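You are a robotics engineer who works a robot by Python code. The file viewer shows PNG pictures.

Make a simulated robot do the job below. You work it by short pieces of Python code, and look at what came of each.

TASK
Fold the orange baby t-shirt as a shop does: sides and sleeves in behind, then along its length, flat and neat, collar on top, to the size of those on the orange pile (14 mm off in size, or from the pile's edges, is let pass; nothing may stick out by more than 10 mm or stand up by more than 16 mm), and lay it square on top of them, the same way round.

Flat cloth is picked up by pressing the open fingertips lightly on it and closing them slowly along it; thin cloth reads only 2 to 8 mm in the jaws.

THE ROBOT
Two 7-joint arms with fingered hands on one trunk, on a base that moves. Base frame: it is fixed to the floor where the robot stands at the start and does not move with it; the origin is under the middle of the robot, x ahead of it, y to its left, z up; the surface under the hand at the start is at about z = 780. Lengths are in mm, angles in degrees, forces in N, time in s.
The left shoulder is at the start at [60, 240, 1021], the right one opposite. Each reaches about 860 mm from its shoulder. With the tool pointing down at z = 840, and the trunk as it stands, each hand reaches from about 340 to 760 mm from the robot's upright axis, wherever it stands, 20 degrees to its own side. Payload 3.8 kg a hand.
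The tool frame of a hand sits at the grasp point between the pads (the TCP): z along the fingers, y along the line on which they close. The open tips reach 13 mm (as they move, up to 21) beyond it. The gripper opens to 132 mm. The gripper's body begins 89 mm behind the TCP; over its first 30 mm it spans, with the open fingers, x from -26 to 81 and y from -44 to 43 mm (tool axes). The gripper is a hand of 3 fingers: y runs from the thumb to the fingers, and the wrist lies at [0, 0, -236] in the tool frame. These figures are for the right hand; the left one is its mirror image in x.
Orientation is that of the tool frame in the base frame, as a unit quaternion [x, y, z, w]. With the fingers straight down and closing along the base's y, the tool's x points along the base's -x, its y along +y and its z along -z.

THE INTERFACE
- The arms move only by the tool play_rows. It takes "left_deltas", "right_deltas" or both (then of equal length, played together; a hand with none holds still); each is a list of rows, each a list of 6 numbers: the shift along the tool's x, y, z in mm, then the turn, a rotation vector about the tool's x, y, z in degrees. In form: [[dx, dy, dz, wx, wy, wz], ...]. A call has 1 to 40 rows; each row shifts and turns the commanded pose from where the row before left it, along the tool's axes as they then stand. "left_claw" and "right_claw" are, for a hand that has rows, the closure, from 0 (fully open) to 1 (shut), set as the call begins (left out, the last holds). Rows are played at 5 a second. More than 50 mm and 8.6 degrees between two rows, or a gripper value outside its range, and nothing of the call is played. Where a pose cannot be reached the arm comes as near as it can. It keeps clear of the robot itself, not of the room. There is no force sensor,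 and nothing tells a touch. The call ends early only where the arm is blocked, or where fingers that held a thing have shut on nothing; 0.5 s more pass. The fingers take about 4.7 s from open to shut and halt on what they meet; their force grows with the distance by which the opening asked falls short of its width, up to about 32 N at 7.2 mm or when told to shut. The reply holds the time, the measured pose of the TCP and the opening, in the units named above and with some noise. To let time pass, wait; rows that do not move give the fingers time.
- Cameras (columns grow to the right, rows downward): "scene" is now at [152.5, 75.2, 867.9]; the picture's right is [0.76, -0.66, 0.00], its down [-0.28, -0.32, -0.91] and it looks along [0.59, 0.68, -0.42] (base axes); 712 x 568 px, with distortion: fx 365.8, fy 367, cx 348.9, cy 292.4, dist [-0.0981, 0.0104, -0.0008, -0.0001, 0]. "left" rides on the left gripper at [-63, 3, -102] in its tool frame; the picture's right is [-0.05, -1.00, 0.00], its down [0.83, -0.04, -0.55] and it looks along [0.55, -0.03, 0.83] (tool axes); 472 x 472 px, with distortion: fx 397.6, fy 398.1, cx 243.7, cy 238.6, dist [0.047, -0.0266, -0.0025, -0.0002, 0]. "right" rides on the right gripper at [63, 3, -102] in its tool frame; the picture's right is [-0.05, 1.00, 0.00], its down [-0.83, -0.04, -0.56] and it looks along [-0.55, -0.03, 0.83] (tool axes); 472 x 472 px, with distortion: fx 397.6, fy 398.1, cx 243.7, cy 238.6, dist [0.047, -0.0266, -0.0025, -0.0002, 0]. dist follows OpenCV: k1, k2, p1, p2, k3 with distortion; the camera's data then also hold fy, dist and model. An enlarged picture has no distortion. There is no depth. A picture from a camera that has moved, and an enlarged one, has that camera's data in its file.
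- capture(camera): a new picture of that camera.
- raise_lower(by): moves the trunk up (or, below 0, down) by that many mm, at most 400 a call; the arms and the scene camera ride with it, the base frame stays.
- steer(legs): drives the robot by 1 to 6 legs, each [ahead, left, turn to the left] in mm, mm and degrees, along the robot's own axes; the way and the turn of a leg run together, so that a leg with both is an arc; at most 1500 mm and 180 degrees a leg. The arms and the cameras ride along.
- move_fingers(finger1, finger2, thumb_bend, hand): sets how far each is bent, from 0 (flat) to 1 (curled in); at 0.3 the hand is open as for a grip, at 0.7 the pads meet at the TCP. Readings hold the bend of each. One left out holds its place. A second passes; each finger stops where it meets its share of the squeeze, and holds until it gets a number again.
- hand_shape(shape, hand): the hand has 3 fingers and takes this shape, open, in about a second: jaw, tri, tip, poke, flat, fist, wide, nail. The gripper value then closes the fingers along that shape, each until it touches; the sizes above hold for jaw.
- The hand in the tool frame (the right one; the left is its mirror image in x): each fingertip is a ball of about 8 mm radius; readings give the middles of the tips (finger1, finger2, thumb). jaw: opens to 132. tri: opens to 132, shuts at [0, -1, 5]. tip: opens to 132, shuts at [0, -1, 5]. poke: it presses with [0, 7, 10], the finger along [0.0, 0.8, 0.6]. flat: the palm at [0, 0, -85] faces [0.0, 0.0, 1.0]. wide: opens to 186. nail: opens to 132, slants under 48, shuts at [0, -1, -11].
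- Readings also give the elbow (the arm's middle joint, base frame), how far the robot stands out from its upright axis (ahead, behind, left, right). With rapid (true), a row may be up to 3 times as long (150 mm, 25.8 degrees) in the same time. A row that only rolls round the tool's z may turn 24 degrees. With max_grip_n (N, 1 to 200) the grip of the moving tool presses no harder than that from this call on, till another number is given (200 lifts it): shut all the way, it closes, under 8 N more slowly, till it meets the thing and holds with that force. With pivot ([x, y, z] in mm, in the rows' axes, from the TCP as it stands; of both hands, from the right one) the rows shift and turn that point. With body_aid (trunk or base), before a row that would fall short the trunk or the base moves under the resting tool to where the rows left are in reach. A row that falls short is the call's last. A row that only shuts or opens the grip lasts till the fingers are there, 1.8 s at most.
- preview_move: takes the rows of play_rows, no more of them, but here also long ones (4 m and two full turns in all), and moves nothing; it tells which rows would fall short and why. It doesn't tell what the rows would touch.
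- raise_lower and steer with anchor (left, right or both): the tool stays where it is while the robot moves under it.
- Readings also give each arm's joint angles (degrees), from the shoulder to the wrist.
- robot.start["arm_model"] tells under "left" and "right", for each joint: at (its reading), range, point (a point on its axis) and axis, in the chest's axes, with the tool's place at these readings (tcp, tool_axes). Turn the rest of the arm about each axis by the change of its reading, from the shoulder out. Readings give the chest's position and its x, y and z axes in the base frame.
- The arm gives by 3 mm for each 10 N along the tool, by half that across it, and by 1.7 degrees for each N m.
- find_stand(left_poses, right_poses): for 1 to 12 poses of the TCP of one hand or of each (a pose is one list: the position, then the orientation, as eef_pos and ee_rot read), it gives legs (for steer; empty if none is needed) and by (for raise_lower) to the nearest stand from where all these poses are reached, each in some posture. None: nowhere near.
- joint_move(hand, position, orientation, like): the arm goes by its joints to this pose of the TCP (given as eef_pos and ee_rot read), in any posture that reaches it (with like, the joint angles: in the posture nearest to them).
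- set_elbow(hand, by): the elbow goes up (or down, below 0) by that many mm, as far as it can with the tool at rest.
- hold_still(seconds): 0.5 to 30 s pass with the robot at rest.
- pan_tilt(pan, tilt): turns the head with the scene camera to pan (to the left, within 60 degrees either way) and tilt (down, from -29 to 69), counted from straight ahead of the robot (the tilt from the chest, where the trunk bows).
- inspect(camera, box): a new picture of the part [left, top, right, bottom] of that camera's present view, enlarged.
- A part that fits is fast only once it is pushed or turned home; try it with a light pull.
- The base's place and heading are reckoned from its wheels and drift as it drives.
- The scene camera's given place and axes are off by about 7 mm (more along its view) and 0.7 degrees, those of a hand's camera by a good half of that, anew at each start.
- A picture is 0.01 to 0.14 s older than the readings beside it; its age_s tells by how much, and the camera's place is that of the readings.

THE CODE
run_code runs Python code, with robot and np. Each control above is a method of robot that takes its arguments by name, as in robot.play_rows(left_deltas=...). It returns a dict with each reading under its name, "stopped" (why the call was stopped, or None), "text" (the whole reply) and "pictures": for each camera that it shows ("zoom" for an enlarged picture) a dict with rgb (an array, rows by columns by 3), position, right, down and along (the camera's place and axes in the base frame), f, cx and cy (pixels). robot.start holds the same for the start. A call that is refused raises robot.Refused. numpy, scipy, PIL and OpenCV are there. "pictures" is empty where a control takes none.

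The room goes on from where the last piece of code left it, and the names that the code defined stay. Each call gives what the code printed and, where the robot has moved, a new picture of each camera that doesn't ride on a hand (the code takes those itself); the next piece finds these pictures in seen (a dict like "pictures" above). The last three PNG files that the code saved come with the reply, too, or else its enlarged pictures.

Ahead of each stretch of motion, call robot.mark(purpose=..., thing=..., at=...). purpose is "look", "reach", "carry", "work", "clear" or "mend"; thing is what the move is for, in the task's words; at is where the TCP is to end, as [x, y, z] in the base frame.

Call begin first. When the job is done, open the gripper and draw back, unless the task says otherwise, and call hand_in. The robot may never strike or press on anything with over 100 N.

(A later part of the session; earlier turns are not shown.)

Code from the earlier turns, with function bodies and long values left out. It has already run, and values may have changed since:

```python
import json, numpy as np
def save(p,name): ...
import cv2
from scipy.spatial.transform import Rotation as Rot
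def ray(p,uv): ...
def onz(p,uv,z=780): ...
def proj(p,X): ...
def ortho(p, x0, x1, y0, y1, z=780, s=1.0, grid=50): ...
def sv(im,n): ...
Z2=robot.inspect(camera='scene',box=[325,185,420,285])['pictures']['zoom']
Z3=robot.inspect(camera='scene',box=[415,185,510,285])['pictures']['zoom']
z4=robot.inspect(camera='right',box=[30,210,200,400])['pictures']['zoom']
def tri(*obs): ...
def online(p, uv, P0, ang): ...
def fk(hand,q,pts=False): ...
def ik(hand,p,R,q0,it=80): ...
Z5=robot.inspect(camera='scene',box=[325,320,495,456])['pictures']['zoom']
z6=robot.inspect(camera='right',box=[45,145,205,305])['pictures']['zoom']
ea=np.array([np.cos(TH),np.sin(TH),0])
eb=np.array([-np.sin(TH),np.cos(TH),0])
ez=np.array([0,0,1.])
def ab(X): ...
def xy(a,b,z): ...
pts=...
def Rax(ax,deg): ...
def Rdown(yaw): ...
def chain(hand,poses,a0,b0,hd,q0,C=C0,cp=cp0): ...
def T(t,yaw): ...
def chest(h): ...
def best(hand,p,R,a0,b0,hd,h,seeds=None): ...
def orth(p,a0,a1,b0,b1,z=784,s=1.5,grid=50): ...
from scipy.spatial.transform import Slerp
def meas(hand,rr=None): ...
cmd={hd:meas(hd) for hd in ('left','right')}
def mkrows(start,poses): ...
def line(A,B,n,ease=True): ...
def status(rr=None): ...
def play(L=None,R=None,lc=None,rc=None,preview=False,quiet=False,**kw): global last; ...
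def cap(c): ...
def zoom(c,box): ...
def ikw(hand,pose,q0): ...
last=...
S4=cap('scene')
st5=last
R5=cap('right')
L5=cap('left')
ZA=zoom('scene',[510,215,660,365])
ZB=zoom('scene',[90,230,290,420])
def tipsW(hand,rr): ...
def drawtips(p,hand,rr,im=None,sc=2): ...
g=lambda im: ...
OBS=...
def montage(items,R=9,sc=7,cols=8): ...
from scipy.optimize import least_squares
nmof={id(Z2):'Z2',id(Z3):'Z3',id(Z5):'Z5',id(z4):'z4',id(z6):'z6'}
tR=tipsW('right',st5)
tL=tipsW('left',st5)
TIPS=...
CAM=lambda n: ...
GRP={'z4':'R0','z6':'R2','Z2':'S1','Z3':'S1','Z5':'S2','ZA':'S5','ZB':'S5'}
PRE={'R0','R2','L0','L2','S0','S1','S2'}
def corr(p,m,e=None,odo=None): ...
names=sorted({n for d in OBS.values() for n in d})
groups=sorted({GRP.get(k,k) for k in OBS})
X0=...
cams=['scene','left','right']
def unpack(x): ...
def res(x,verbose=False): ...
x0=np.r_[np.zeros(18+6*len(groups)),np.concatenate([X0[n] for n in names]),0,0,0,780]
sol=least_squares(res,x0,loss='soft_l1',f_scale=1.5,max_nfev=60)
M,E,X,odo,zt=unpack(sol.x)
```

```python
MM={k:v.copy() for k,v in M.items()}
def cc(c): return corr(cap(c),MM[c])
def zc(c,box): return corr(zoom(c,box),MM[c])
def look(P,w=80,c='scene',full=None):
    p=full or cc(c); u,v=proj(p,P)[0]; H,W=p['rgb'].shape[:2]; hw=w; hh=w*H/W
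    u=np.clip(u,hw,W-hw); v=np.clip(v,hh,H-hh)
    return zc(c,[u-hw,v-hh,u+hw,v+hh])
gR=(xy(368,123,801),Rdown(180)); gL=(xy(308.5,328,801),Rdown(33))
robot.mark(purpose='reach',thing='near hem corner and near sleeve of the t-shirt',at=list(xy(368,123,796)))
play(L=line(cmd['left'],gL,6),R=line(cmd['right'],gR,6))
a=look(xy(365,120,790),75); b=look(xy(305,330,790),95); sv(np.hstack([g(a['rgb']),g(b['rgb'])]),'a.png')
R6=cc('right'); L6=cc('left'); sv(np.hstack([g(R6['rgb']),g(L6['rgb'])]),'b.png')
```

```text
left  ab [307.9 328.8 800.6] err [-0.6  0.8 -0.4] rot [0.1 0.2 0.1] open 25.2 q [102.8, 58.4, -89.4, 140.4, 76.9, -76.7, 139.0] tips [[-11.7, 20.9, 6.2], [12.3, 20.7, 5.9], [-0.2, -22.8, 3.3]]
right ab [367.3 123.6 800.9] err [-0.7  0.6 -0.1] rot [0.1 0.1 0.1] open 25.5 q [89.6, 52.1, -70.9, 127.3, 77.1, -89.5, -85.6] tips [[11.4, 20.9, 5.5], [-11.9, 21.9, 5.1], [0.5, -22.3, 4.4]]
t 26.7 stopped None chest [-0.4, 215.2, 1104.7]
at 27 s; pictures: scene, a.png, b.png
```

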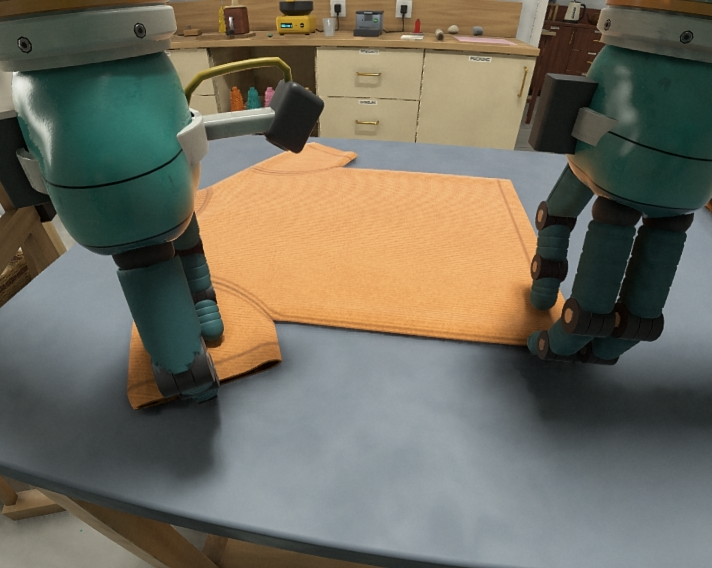

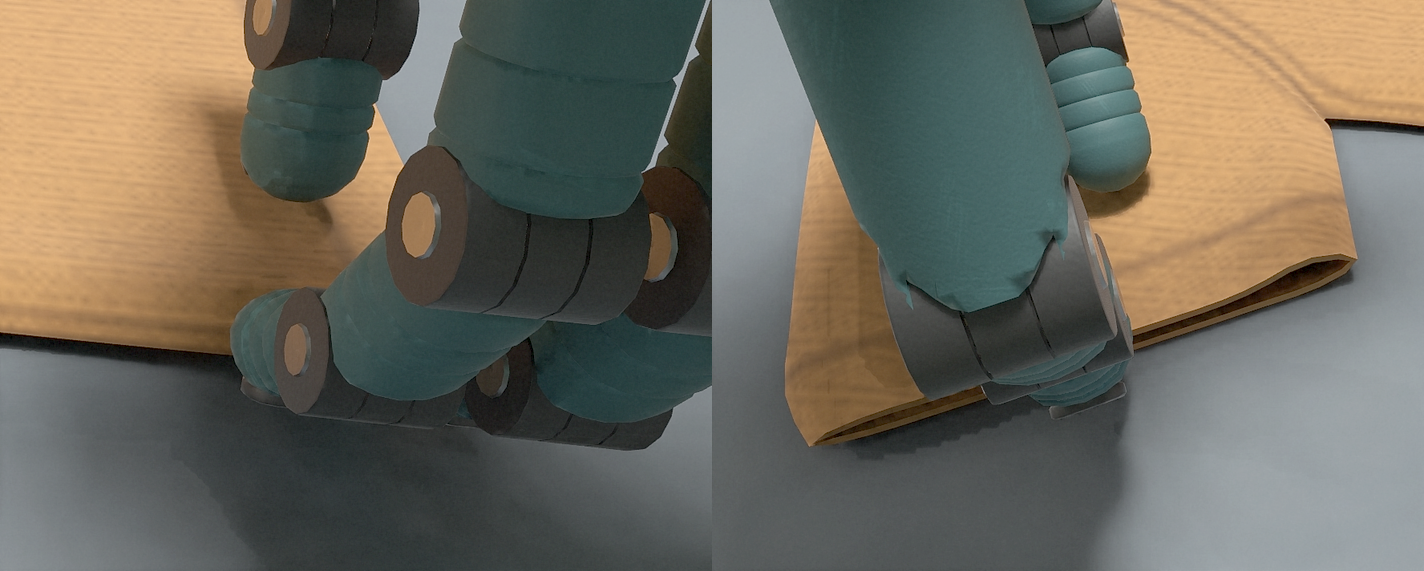

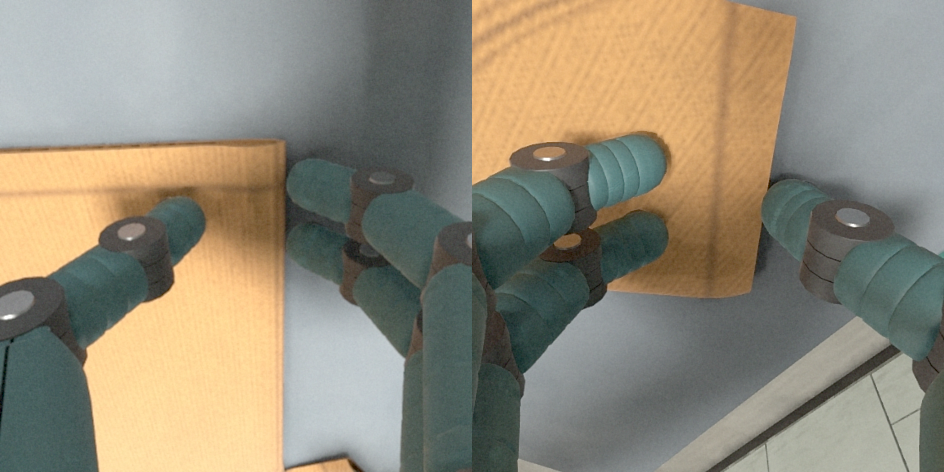

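```python
def shifted(hd,d): return (cmd[hd][0]+np.array(d,float),cmd[hd][1])
play(L=[shifted('left',[0,0,-2.5]),shifted('left',[0,0,-4.5])],R=[shifted('right',[0,0,-2.5]),shifted('right',[0,0,-4.5])])
play(L=[shifted('left',[0,0,-2])],R=[shifted('right',[0,0,-2])])
a=look(xy(365,120,790),75); b=look(xy(305,330,790),95); sv(np.hstack([g(a['rgb']),g(b['rgb'])]),'a.png')
R6=cc('right'); L6=cc('left'); sv(np.hstack([g(R6['rgb']),g(L6['rgb'])]),'b.png')
```

```text
left  ab [308.4 328.9 798.4] err [-0.1  0.9  1.9] rot [0.2 0.  0.1] open 25.5 q [102.5, 58.2, -89.6, 140.3, 76.1, -76.8, 139.1] tips [[-11.7, 20.9, 5.5], [11.8, 20.7, 4.7], [-0.2, -22.8, 3.3]]
right ab [368.  123.4 797. ] err [0.  0.4 0.5] rot [ 0.2 -0.   0.1] open 25.5 q [89.2, 52.0, -71.2, 127.1, 76.4, -89.2, -85.8] tips [[11.4, 20.9, 5.5], [-11.9, 21.9, 5.1], [0.5, -22.3, 4.4]]
t 27.6 stopped None chest [-0.8, 215.2, 1104.8]
left  ab [308.6 329.1 797.5] err [0.1 1.1 3. ] rot [ 0.3 -0.2  0.1] open 26.5 q [102.4, 58.2, -89.7, 140.3, 75.9, -76.8, 139.2] tips [[-11.7, 20.9, 5.5], [11.8, 20.7, 4.7], [-0.2, -22.8, 3.3]]
right ab [368.2 123.3 796.6] err [0.2 0.3 2.1] rot [ 0.1 -0.2  0.1] open 25.8 q [89.1, 52.0, -71.3, 127.2, 76.1, -89.2, -85.7] tips [[11.4, 20.9, 5.5], [-11.9, 21.9, 5.1], [0.5, -22.3, 4.4]]
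t 28.1 stopped None chest [-1.0, 215.0, 1104.4]
at 28 s; pictures: scene, a.png, b.png
```

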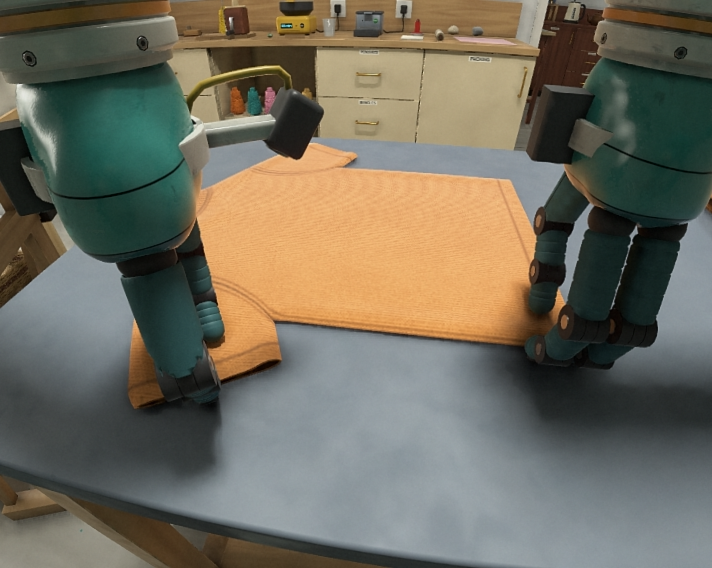

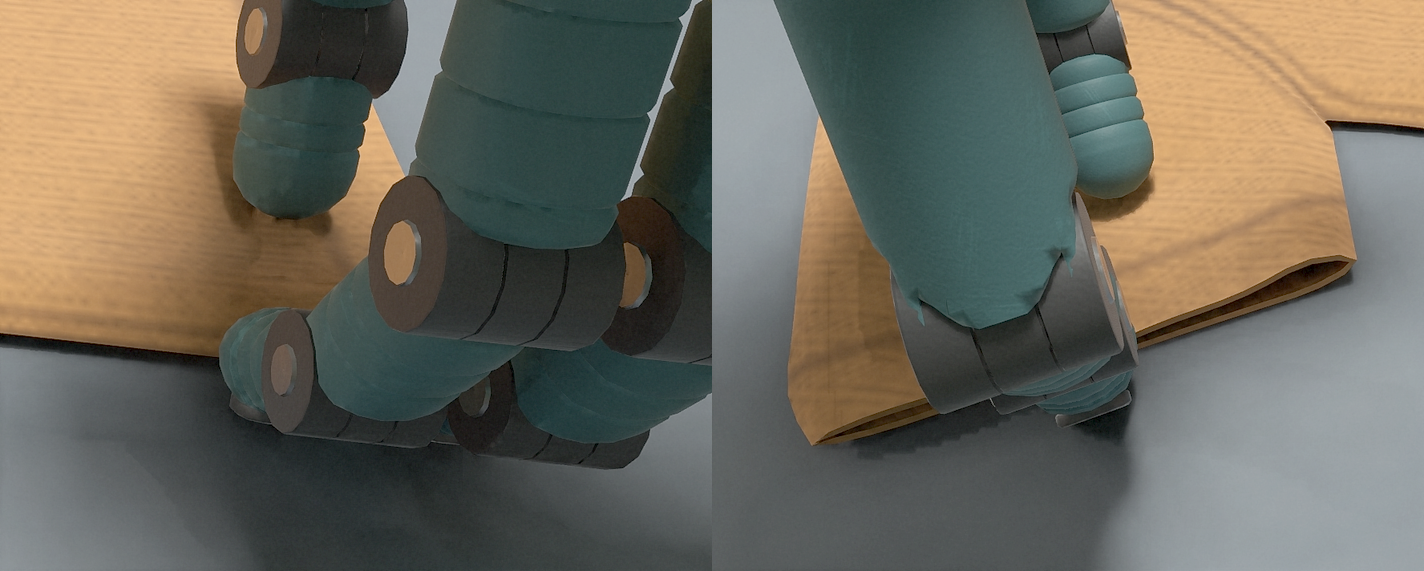

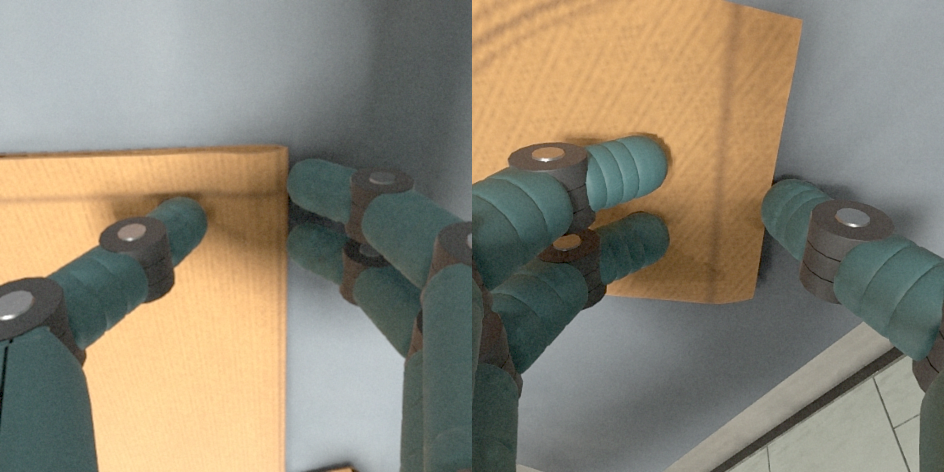

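```python
def about(pose,piv,ax,deg):
    B=Rax(ax,deg); return (piv+B@(pose[0]-piv),B@pose[1])
def dirn(yaw): return np.cos(np.radians(yaw))*ea+np.sin(np.radians(yaw))*eb
nL=dirn(33); nR=dirn(0)   # inward
pl=shifted('left',[0,0,2]); pr=shifted('right',[0,0,0.8])
pl=about(pl,pl[0]+21*nL-5*ez,np.cross(ez,nL),-6); pr=about(pr,pr[0]+22*nR-5*ez,np.cross(ez,nR),-3)
print(ab(pl[0]),ab(pl[1][:,2]*100),ab(pr[0]),ab(pr[1][:,2]*100))
o=play(L=line(cmd['left'],pl,2),R=line(cmd['right'],pr,2),preview=True)
if 'every row is in reach' in o['text']:
    play(L=line(cmd['left'],pl,2),R=line(cmd['right'],pr,2))
    a=look(xy(365,120,790),75); b=look(xy(305,330,790),95); sv(np.hstack([g(a['rgb']),g(b['rgb'])]),'a.png')
```

```text
[308.2 327.8 794.3] [  8.8   5.7 -99.5] [367.8 123.  794.1] [  5.2   0.  -99.9]
every row is in reach
left fingertips at the last pose, as now bent (base frame): [[270.0, 383.0, 792.0], [254.0, 400.0, 792.0], [231.0, 362.0, 788.0]]
right fingertips at the last pose, as now bent (base frame): [[322.0, 170.0, 788.0], [318.0, 193.0, 788.0], [363.0, 189.0, 791.0]]
left  ab [306.3 328.  798.2] err [-1.8  0.2  3.9] rot [-0.3  0.3 -0.1] open 26.5 q [103.4, 54.4, -90.9, 142.5, 71.4, -81.5, 145.8] tips [[-12.4, 22.5, 6.1], [11.5, 22.4, 6.3], [0.1, -20.5, 2.7]]
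right ab [367.2 123.4 796.2] err [-0.6  0.4  2.1] rot [0.3 0.3 0.1] open 26.5 q [89.0, 52.1, -71.8, 129.2, 73.2, -89.4, -83.7] tips [[11.4, 20.9, 5.5], [-12.6, 20.2, 4.1], [-0.2, -22.3, 3.4]]
t 29.1 stopped None chest [-1.3, 214.8, 1104.4]
at 29 s; pictures: scene, a.png
```

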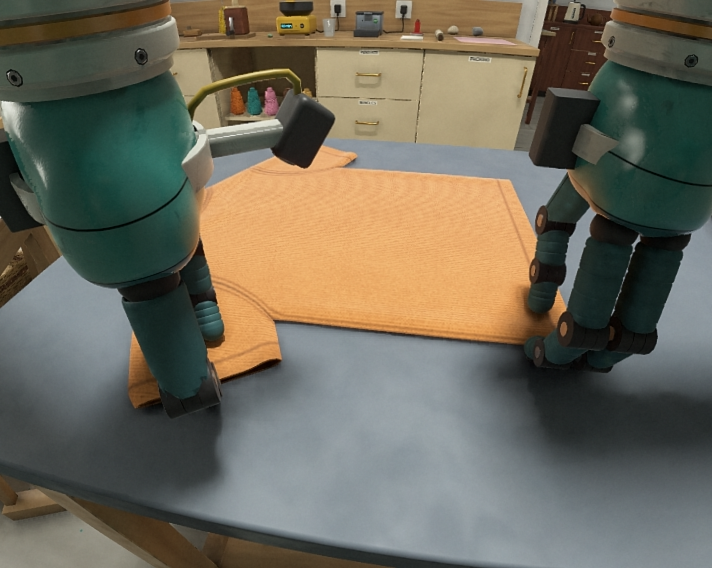

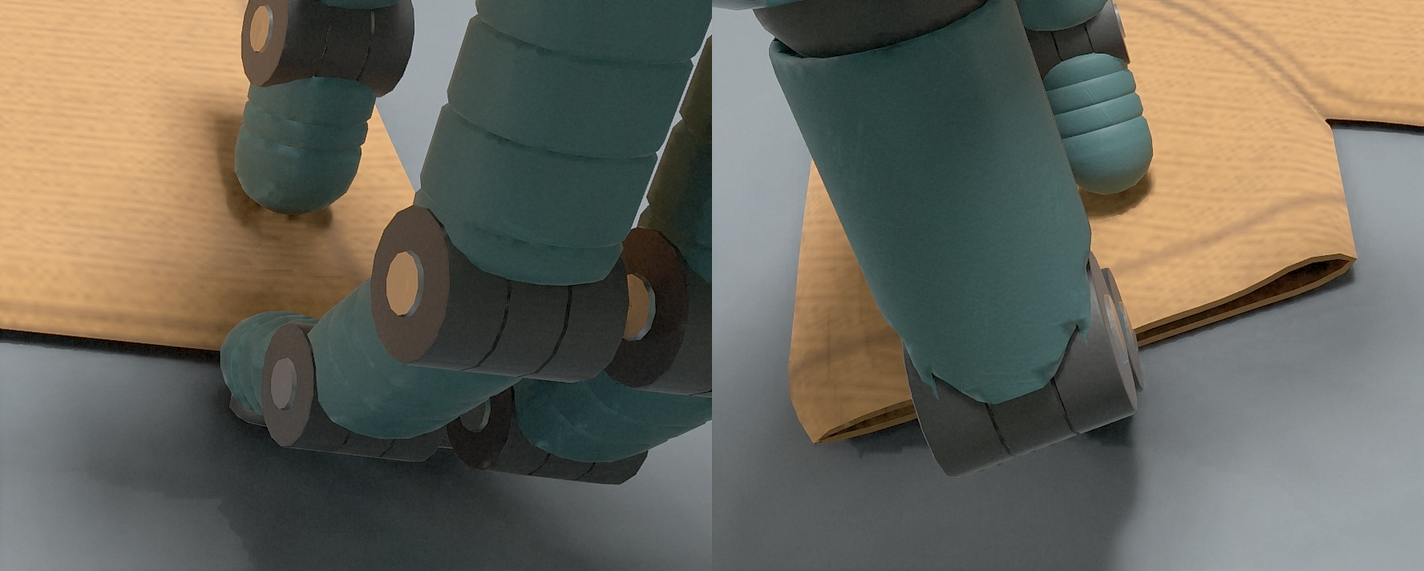

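```python
robot.mark(purpose='reach',thing='near edge of the t-shirt (pinch)',at=list(cmd['right'][0]+11*nR))
Ls=[shifted('left',nL*10*min(1,i/5)+ez*1.5) for i in range(1,9)]
Rs=[shifted('right',nR*11*min(1,i/5)) for i in range(1,9)]
play(L=Ls,R=Rs,lc=1,rc=1)
a=look(xy(375,120,790),75); b=look(xy(315,335,790),95); sv(np.hstack([g(a['rgb']),g(b['rgb'])]),'a.png')
R6=cc('right'); L6=cc('left'); sv(np.hstack([g(R6['rgb']),g(L6['rgb'])]),'b.png')
```

```text
left  ab [316.2 333.6 798.2] err [-0.3  0.3  2.4] rot [-0.3  0.   0.1] open 0.0 q [103.4, 55.9, -90.9, 141.7, 71.4, -81.2, 143.8] tips [[-11.6, 2.5, 6.9], [11.8, 2.0, 5.0], [-0.1, -7.6, 4.0]]
right ab [379.5 123.4 796.5] err [0.7 0.4 2.4] rot [ 0.3 -0.   0.1] open 0.0 q [89.3, 52.2, -71.5, 127.4, 73.3, -89.0, -85.5] tips [[12.4, 5.4, 6.2], [-12.2, 5.4, 5.5], [0.1, -4.8, 3.7]]
t 31.0 stopped None chest [-0.7, 215.1, 1104.3]
at 31 s; pictures: scene, a.png, b.png
```

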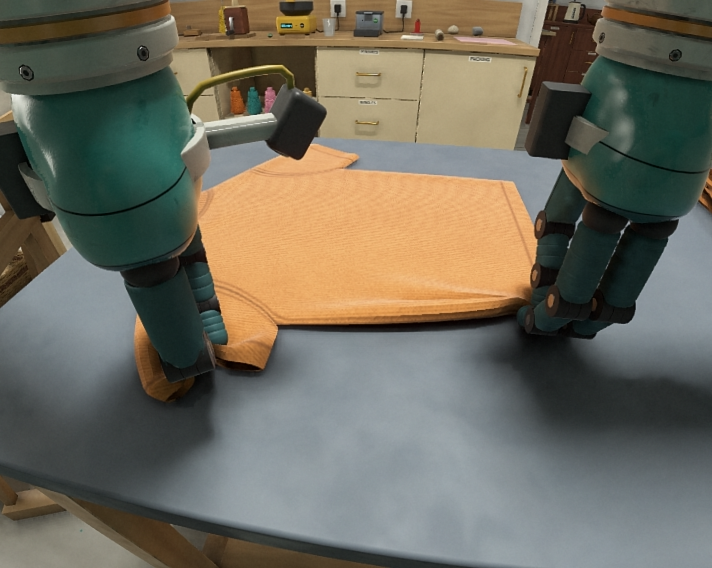

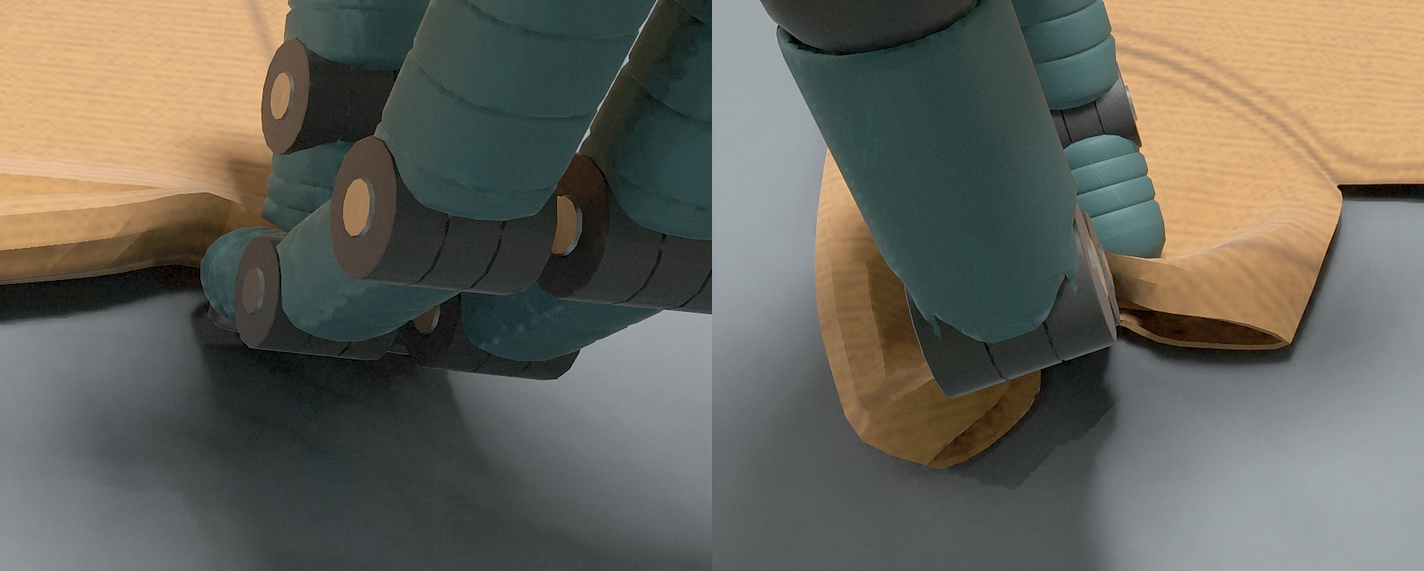

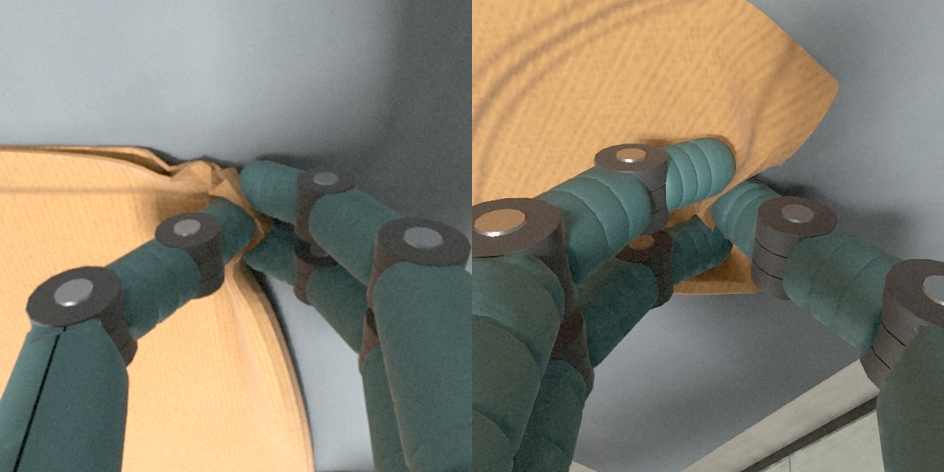

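```python
def intool(p,hand,rr,uv,x):
    P,R=meas(hand,rr); o=R.T@(p['position']-P); d=R.T@ray(p,uv)[0]; return o+d*(x-o[0])/d[0]
R5c=corr(R5,MM['right'])
for uv,x in (((381,178),21),((472,242),22),((131,231),10),((15,305),11)): print('open25',intool(R5c,'right',st5,uv,x))
for uv,x in (((326,179),21),((435,237),22),((187,228),10),((73,292),11)): print('shut',intool(R6,'right',last,uv,x))
def Rty(tilt,yaw_in,flip):
    # inward/closing heading yaw_in; tilt>0: wrist toward that heading; flip: tool y opposite to heading
    return Rax(np.cross(ez,dirn(yaw_in)),tilt)@Rdown(yaw_in+(180 if flip else 0))
def arc(a0,a1,b0,b1,z0,z1,H,t0,t1,y0,y1,flip,ts):
    out=[]
    for t in ts:
        s=(1-np.cos(np.pi*t))/2
        out.append((xy(a0+(a1-a0)*s,b0+(b1-b0)*s,z0+(z1-z0)*s+H*np.sin(np.pi*t)),Rty(t0+(t1-t0)*t,y0+(y1-y0)*t,flip)))
    return out
print(np.degrees(Rot.from_matrix(Rty(-6,33,False)@cmd['left'][1].T).magnitude()),np.degrees(Rot.from_matrix(Rty(-3,0,True)@cmd['right'][1].T).magnitude()))
ts=np.arange(1,23)/22
AL=arc(316.4,508,333.4,331,798,808,82,-6,28,33,-28,False,ts); AR=arc(379,443,123.2,123.2,797,808,26,-3,30,0,0,True,ts)
print([round(float(np.linalg.norm(l[0]-r_[0]))) for l,r_ in zip(AL,AR)])
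o=play(L=AL,R=AR,preview=True)
```

```text
open25 [ 21.   34.6 -13.4]
open25 [ 22.   42.4 -44. ]
open25 [ 10.  -30.9 -15.5]
open25 [ 11. -48. -44.]
shut [ 21.   21.3 -11.9]
shut [ 22.   37.  -41.5]
shut [ 10.  -15.8 -15. ]
shut [ 11.  -37.2 -40.5]
1.1908963922953594e-15 1.2169385336389466e-15
[219, 219, 219, 219, 218, 218, 218, 217, 217, 217, 217, 216, 216, 216, 217, 217, 217, 217, 217, 218, 218, 218]
every row is in reach
left fingertips at the last pose, as now bent (base frame): [[439.0, 403.0, 801.0], [446.0, 426.0, 803.0], [434.0, 418.0, 808.0]]
right fingertips at the last pose, as now bent (base frame): [[409.0, 185.0, 806.0], [406.0, 209.0, 806.0], [417.0, 199.0, 802.0]]
at 31 s; pictures: scene
```

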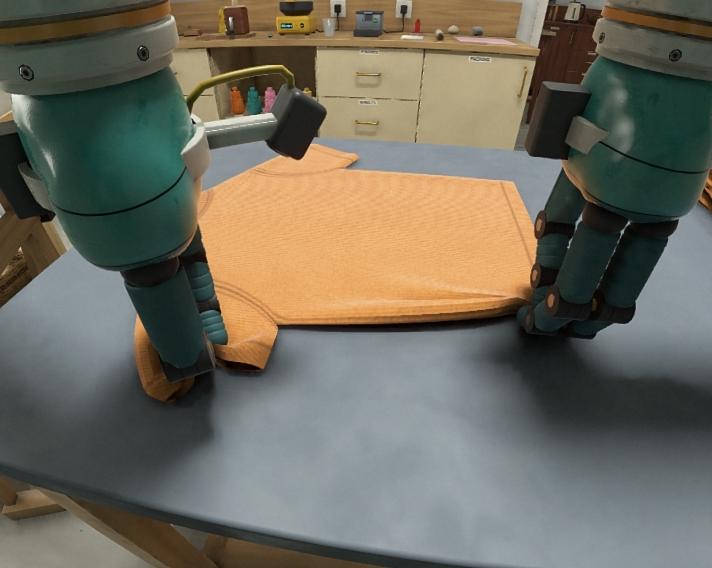

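```python
AR=arc(379,443,123.2,123.2,797,808,26,-3,35,0,0,True,ts)
robot.mark(purpose='work',thing='fold the near side and sleeve of the t-shirt in',at=list(AR[-1][0]))
play(L=AL[:11],R=AR[:11])
a=look(xy(400,230,820),260); sv(g(a['rgb']),'a.png')
R6=cc('right'); L6=cc('left'); sv(np.hstack([g(R6['rgb']),g(L6['rgb'])]),'b.png')
```

```text
left  ab [412.1 333.4 885.5] err [-0.1  1.2  0.5] rot [-0.1 -0.1 -0. ] open 0.0 q [111.2, 61.3, -82.2, 113.4, 106.5, -83.6, 76.9] tips [[-12.4, 1.6, 6.2], [11.8, 0.8, 4.4], [-0.1, -7.6, 4.0]]
right ab [411.2 123.8 828.6] err [0.2 0.6 0.1] rot [0.2 0.1 0.1] open 0.0 q [92.6, 49.3, -66.5, 105.3, 96.6, -94.6, -103.9] tips [[11.4, 5.2, 5.8], [-12.2, 5.4, 5.5], [0.1, -4.8, 3.7]]
t 34.1 stopped None chest [-0.5, 215.2, 1104.6]
at 35 s; pictures: scene, a.png, b.png
```

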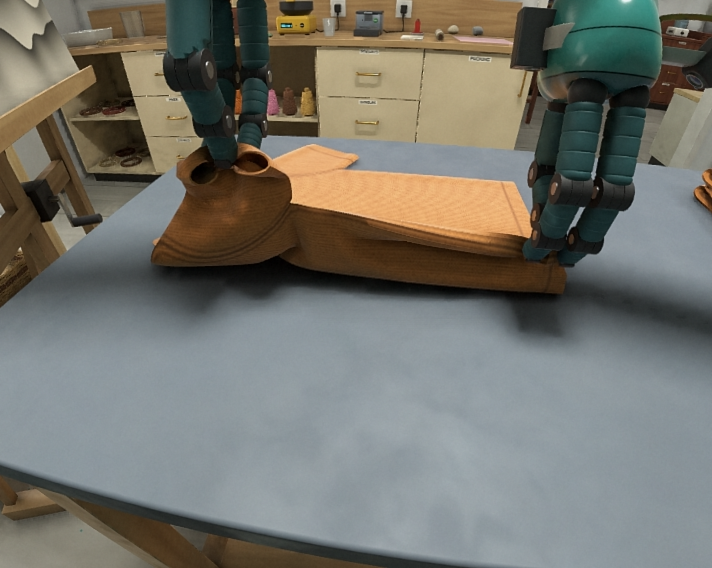

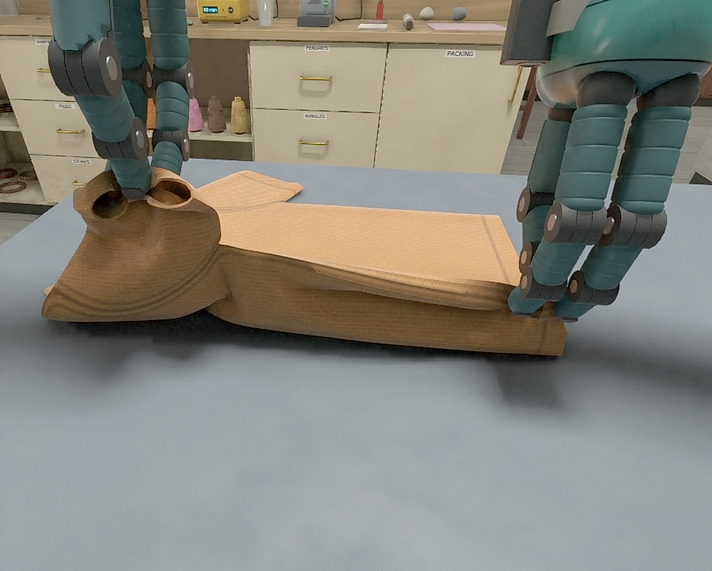

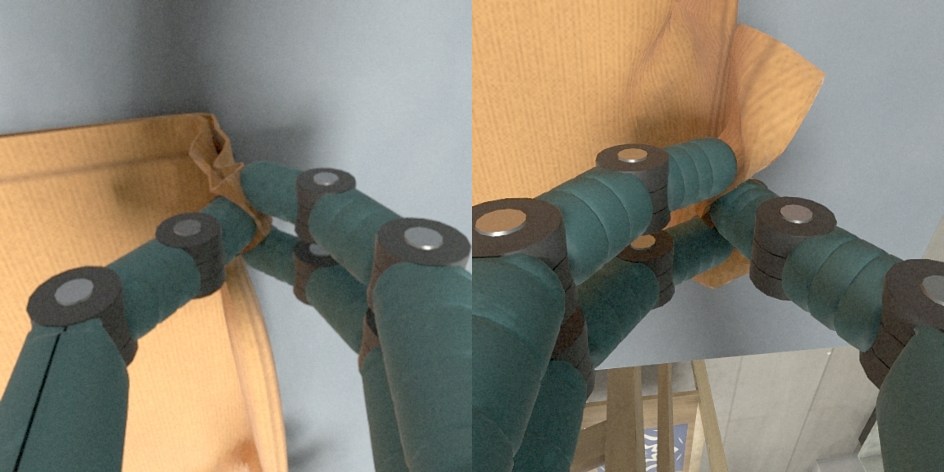

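```python
play(L=AL[11:20],R=AR[11:20])
a=look(xy(420,250,800),230); sv(g(a['rgb']),'a.png')
R6=cc('right'); L6=cc('left'); sv(np.hstack([g(R6['rgb']),g(L6['rgb'])]),'b.png')
sv(orth(cc('scene'),330,730,50,500,z=788,s=2,grid=25),'c.png')
```

```text
left  ab [504.1 332.  830.6] err [-0.   1.  -0.3] rot [ 0.  -0.   0.2] open 0.0 q [107.3, 39.5, -85.0, 70.6, 106.5, -99.8, 31.2] tips [[-12.4, 1.6, 6.2], [11.8, 0.8, 4.4], [-0.4, -6.9, 4.0]]
right ab [441.7 122.8 815. ] err [ 0.  -0.4 -0.1] rot [-0.1  0.   0.2] open 0.0 q [93.6, 41.1, -68.6, 80.2, 106.1, -102.6, -119.2] tips [[11.4, 5.2, 5.8], [-12.2, 5.4, 5.5], [0.1, -4.8, 3.7]]
t 37.2 stopped None chest [-0.4, 215.2, 1104.2]
at 37 s; pictures: scene, a.png, b.png, c.png
```

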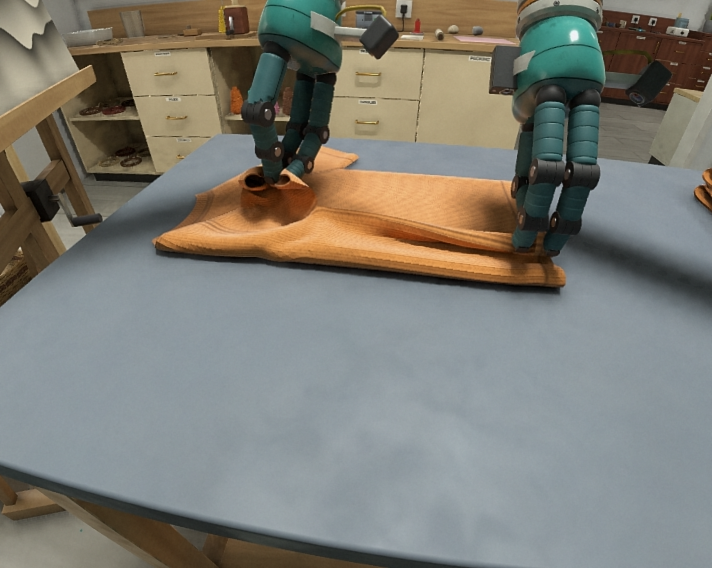

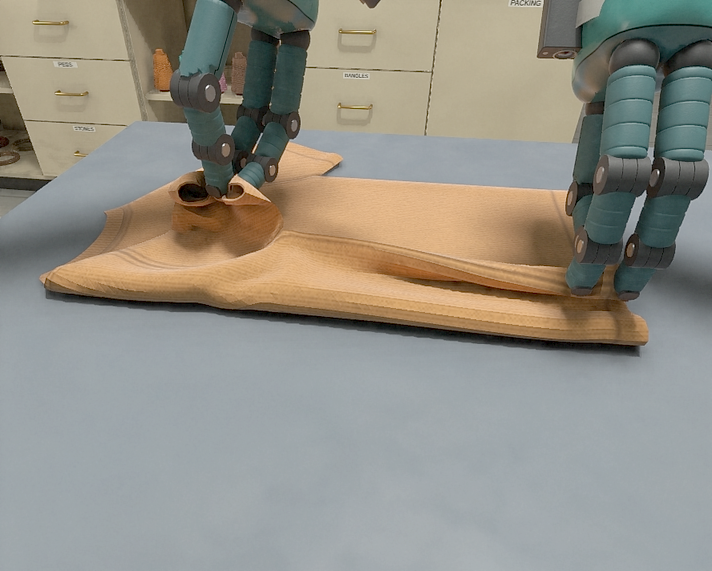

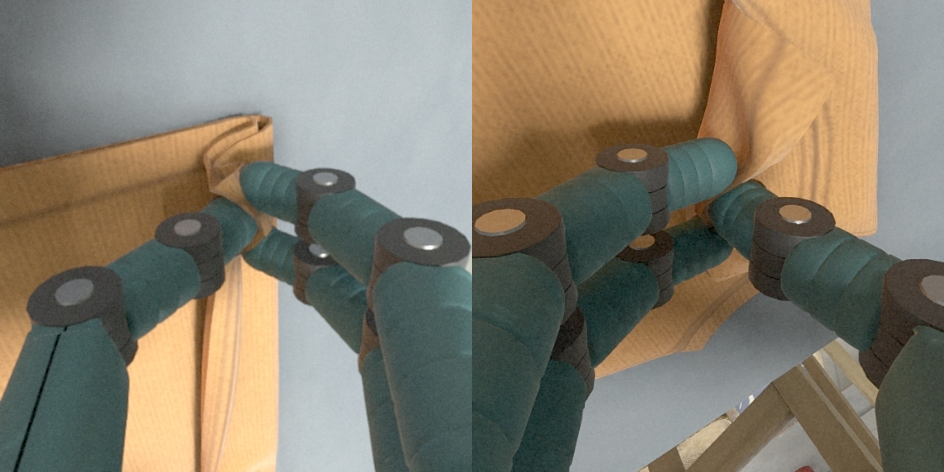

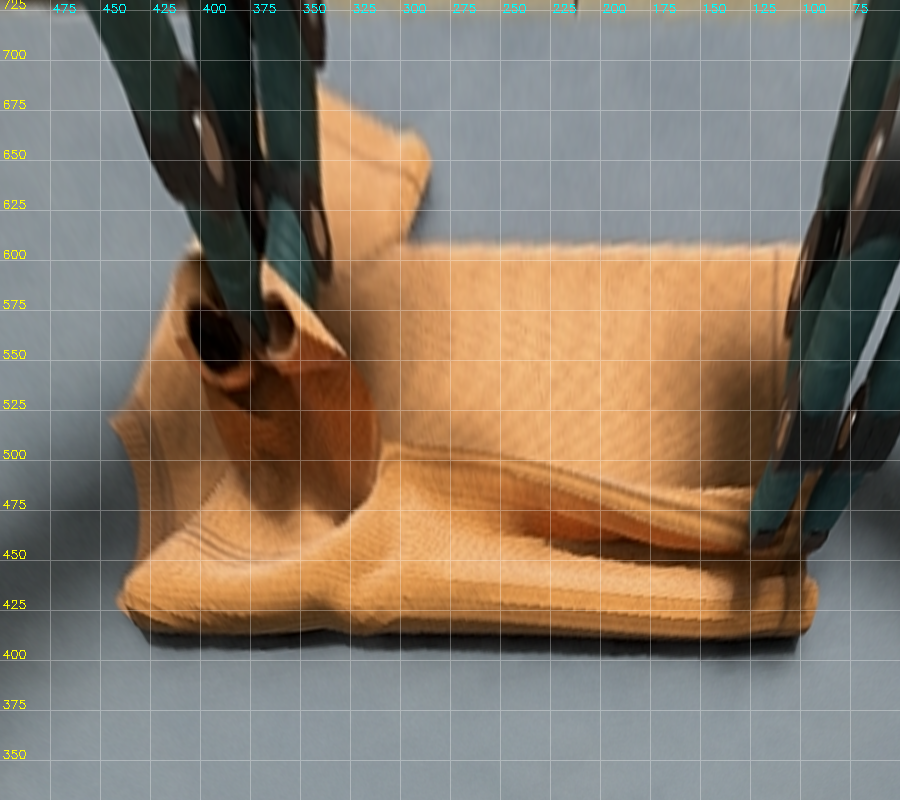

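```python
def edge_scan(p,A,B,z,thr=None,n=200):
    # first orange point going from A to B (ab coords) at height z
    t=np.linspace(0,1,n)[:,None]; Q=np.array(A)*(1-t)+np.array(B)*t
    uv=proj(p,np.array([xy(q[0],q[1],z) for q in Q])).astype(np.float32)
    c=cv2.remap(p['rgb'],uv[:,0].reshape(1,-1),uv[:,1].reshape(1,-1),cv2.INTER_LINEAR)[0].astype(float)
    s=(c[:,0]-c[:,2])/(c.sum(1)+40)
    i=np.argmax(s>(thr or 0.07)); return Q[i]
S4c=corr(S4,MM['scene']); Sn=cc('scene')
for nm,p in (('before',S4c),('now',Sn)):
    print(nm,'far',[edge_scan(p,(650,b),(580,b),787)[0].round(1) for b in (130,180,230,280)],'near',[edge_scan(p,(330,b),(440,b),787,n=400)[0].round(1) for b in (120,180,230,280,330,380,420)])
    print('  neck',[edge_scan(p,(a,480),(a,400),786)[1].round(1) for a in (490,520,525,530,535,560)])
sv(np.hstack([orth(S4c,400,730,230,500,z=786,s=2,grid=25),orth(Sn,400,730,230,500,z=786,s=2,grid=25)]),'a.png')
sv(orth(R6,380,560,70,300,z=790,s=3,grid=25),'b.png')
```

```text
before far [np.float64(616.2), np.float64(617.3), np.float64(617.6), np.float64(618.0)] near [np.float64(349.8), np.float64(348.7), np.float64(348.7), np.float64(349.0), np.float64(330.0), np.float64(330.0), np.float64(376.9)]
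  neck [np.float64(440.2), np.float64(446.6), np.float64(449.0), np.float64(451.9), np.float64(451.9), np.float64(437.0)]
now far [np.float64(610.3), np.float64(609.9), np.float64(610.3), np.float64(611.3)] near [np.float64(411.3), np.float64(409.4), np.float64(412.2), np.float64(413.3), np.float64(414.9), np.float64(412.7), np.float64(414.4)]
  neck [np.float64(435.0), np.float64(446.2), np.float64(446.6), np.float64(441.8), np.float64(438.2), np.float64(428.5)]
at 37 s; pictures: a.png, b.png
```

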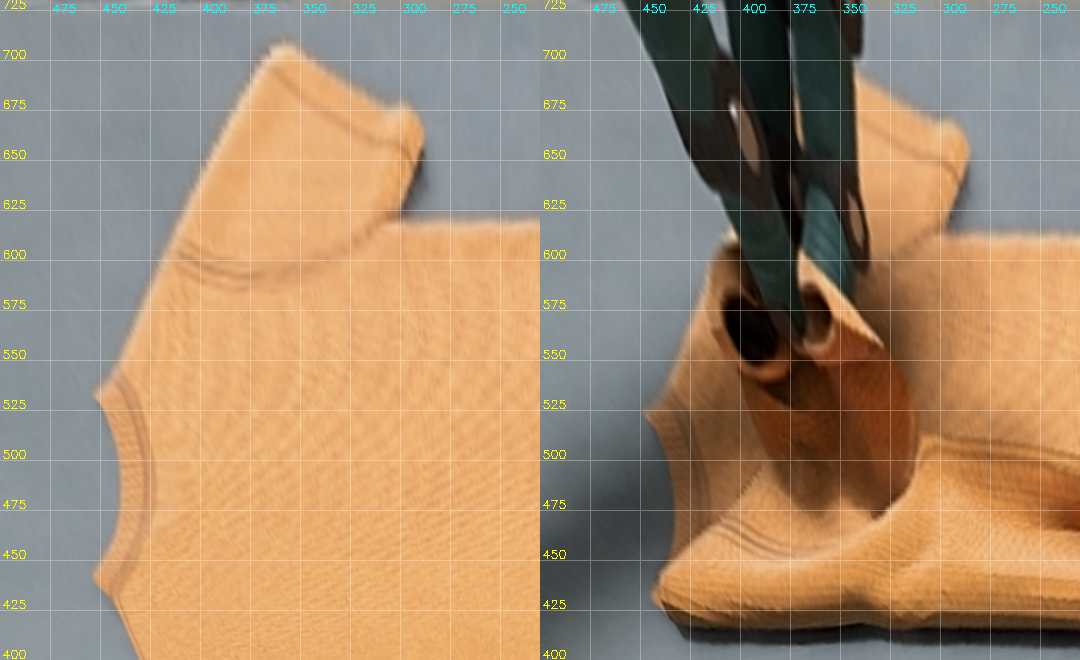

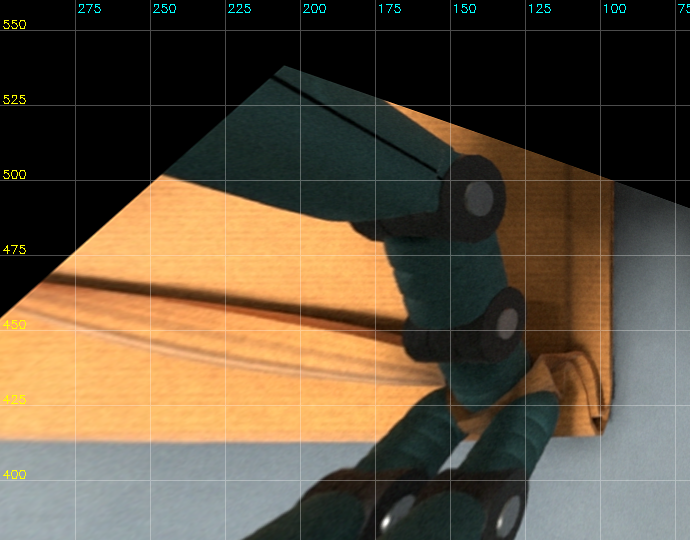

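```python
eL=(xy(503,330,808),Rty(28,-28,False)); eR=(xy(437,122,805),Rty(33,0,True))
play(L=line(cmd['left'],eL,4),R=line(cmd['right'],eR,4))
Sn=cc('scene'); print('near',[float(edge_scan(Sn,(330,b),(440,b),787,n=400)[0].round(1)) for b in (120,180,230,280,330,380,420)])
a=look(xy(420,250,800),230); sv(g(a['rgb']),'a.png')
R6=cc('right'); L6=cc('left'); sv(np.hstack([g(R6['rgb']),g(L6['rgb'])]),'b.png')
```

```text
left  ab [502.4 330.6 808.7] err [-0.6  0.6  0.7] rot [-0.2  0.1 -0.2] open 0.0 q [105.8, 35.2, -86.3, 65.7, 104.7, -101.6, 24.3] tips [[-12.4, 1.6, 6.2], [11.8, 0.8, 4.4], [-0.4, -6.9, 4.0]]
right ab [437.  122.  805.1] err [ 0.  -0.   0.1] rot [0.  0.1 0.1] open 0.0 q [92.5, 40.5, -68.9, 79.2, 106.2, -102.6, -119.9] tips [[11.4, 5.2, 5.8], [-12.2, 5.4, 5.5], [0.1, -4.8, 3.7]]
t 38.4 stopped None chest [-0.4, 215.3, 1104.2]
near [409.1, 408.0, 411.1, 412.4, 414.6, 413.3, 414.4]
at 38 s; pictures: scene, a.png, b.png
```

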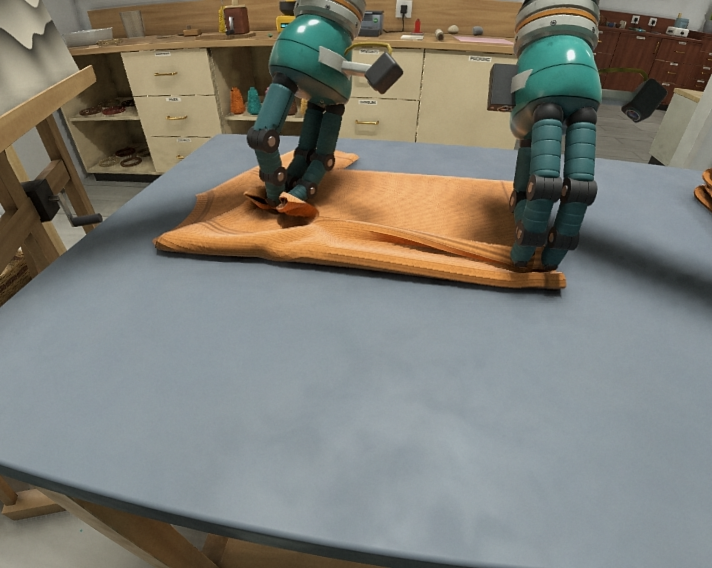

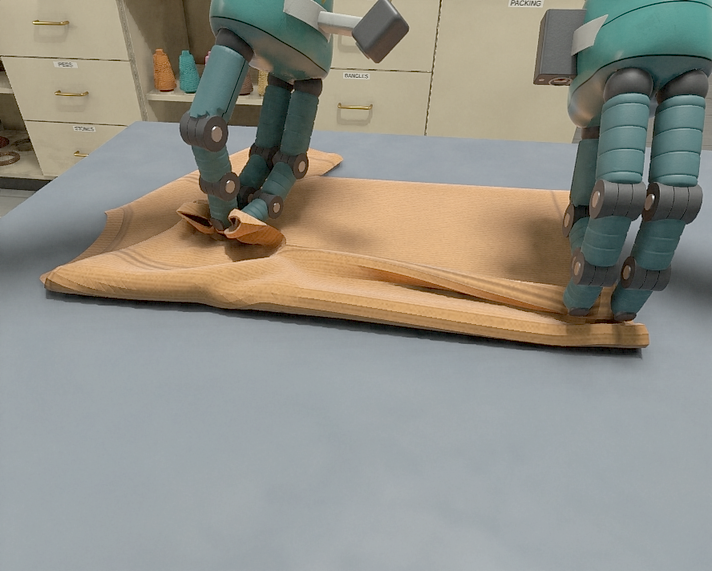

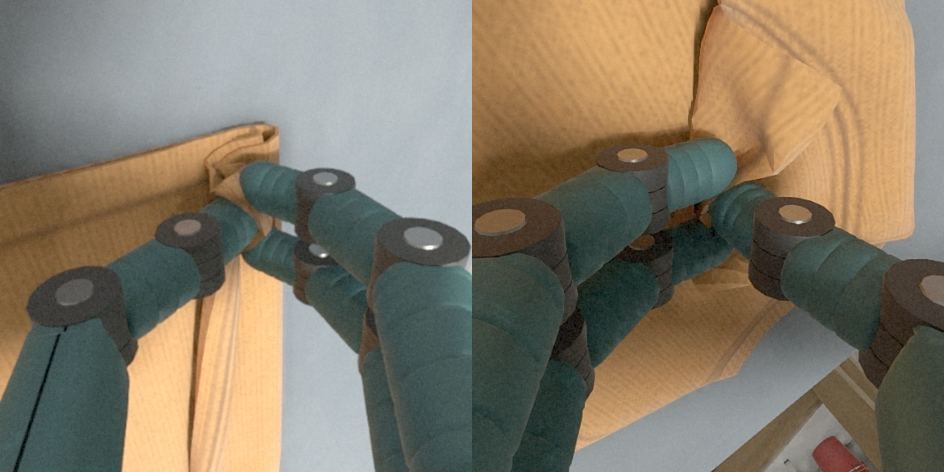

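```python
from scipy.interpolate import CubicSpline, PchipInterpolator
def spline(start,keys,ns):
    # keys: list of poses, ns: rows per segment
    P=[start]+keys; T=np.r_[0,np.cumsum(ns)]
    cs=CubicSpline(T,np.array([p[0] for p in P]),bc_type='natural'); sl=Slerp(T,Rot.from_matrix([p[1] for p in P]))
    return [(cs(t),sl(t).as_matrix()) for t in range(1,T[-1]+1)]
robot.mark(purpose='mend',thing='near side fold of the t-shirt',at=list(xy(484,329,808)))
KL=[(xy(478,330,842),Rty(24,-20,False)),(xy(432,330,864),Rty(18,-10,False)),(xy(412,330,864),Rty(14,-4,False))]
KR=[(xy(433,122,810),Rty(30,0,True)),(xy(422,122,816),Rty(26,0,True)),(xy(416,122,818),Rty(24,0,True))]
play(L=spline(cmd['left'],KL,[3,3,2]),R=spline(cmd['right'],KR,[3,3,2]))
Sn=cc('scene'); print('near',[float(edge_scan(Sn,(330,b),(440,b),787,n=400)[0].round(1)) for b in (120,180,230,280,330,380,420)])
a=look(xy(420,250,800),230); sv(g(a['rgb']),'a.png')
```

```text
left  ab [411.2 331.  864.3] err [-0.8  1.   0.3] rot [-0.   0.3  0.1] open 0.0 q [109.1, 58.2, -83.1, 109.7, 106.8, -84.8, 69.2] tips [[-12.4, 1.6, 6.2], [11.9, 0.3, 4.9], [-0.4, -6.9, 4.0]]
right ab [415.6 122.3 818.5] err [-0.4  0.3  0.5] rot [0.3 0.3 0.1] open 0.0 q [92.2, 46.5, -67.4, 95.8, 101.9, -97.3, -110.4] tips [[11.4, 5.2, 5.8], [-12.2, 5.4, 5.5], [0.1, -4.8, 3.7]]
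t 40.4 stopped None chest [-0.5, 215.3, 1104.2]
near [396.7, 394.2, 395.6, 394.0, 392.6, 397.3, 408.8]
at 41 s; pictures: scene, a.png
```

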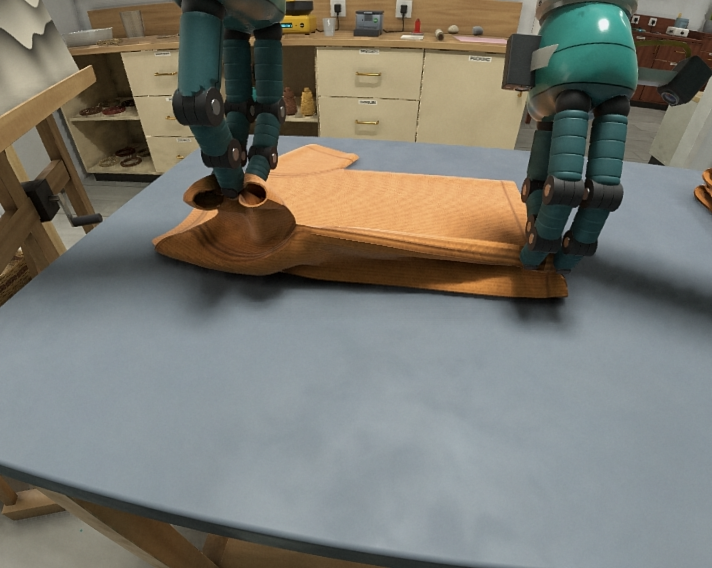

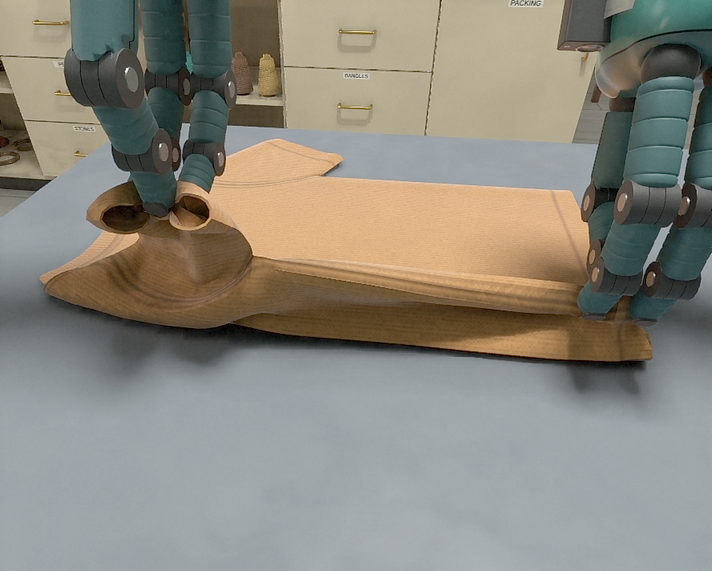

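```python
robot.mark(purpose='work',thing='fold the near side and sleeve of the t-shirt in',at=list(xy(486,334,808)))
KL=[(xy(448,333,852),Rty(20,-14,False)),(xy(476,334,828),Rty(26,-24,False))]
KR=[(xy(423,122,814),Rty(28,0,True)),(xy(429,122,809),Rty(32,0,True))]
play(L=spline(cmd['left'],KL,[3,4]),R=spline(cmd['right'],KR,[3,4]))
Sn=cc('scene'); print('near',[float(edge_scan(Sn,(330,b),(440,b),787,n=400)[0].round(1)) for b in (120,180,230,280,330,380,420)])
print('far',[float(edge_scan(Sn,(650,b),(580,b),787)[0].round(1)) for b in (130,180,230,280)])
a=look(xy(420,250,800),230); sv(g(a['rgb']),'a.png')
R6=cc('right'); L6=cc('left'); sv(np.hstack([orth(R6,370,560,70,460,z=790,s=2,grid=25),orth(L6,370,560,230,480,z=790,s=2,grid=25)]),'b.png')
```

```text
left  ab [475.  334.4 827.9] err [-1.   0.4 -0.1] rot [-0.   0.   0.2] open 0.0 q [106.8, 42.3, -85.5, 79.0, 107.4, -98.7, 34.8] tips [[-12.4, 1.6, 6.2], [12.5, 1.1, 4.9], [-0.4, -6.9, 4.0]]
right ab [429.5 122.5 808.9] err [ 0.5  0.5 -0.1] rot [ 0.3 -0.1  0.2] open 0.0 q [91.9, 41.9, -67.9, 83.2, 105.7, -101.8, -117.7] tips [[11.4, 5.2, 5.8], [-12.2, 5.4, 5.5], [0.1, -4.8, 3.7]]
t 42.6 stopped None chest [-0.3, 215.2, 1104.2]
near [403.1, 400.9, 400.3, 400.6, 403.6, 403.3, 407.5]
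far [610.3, 610.3, 610.3, 610.6]
at 43 s; pictures: scene, a.png, b.png
```

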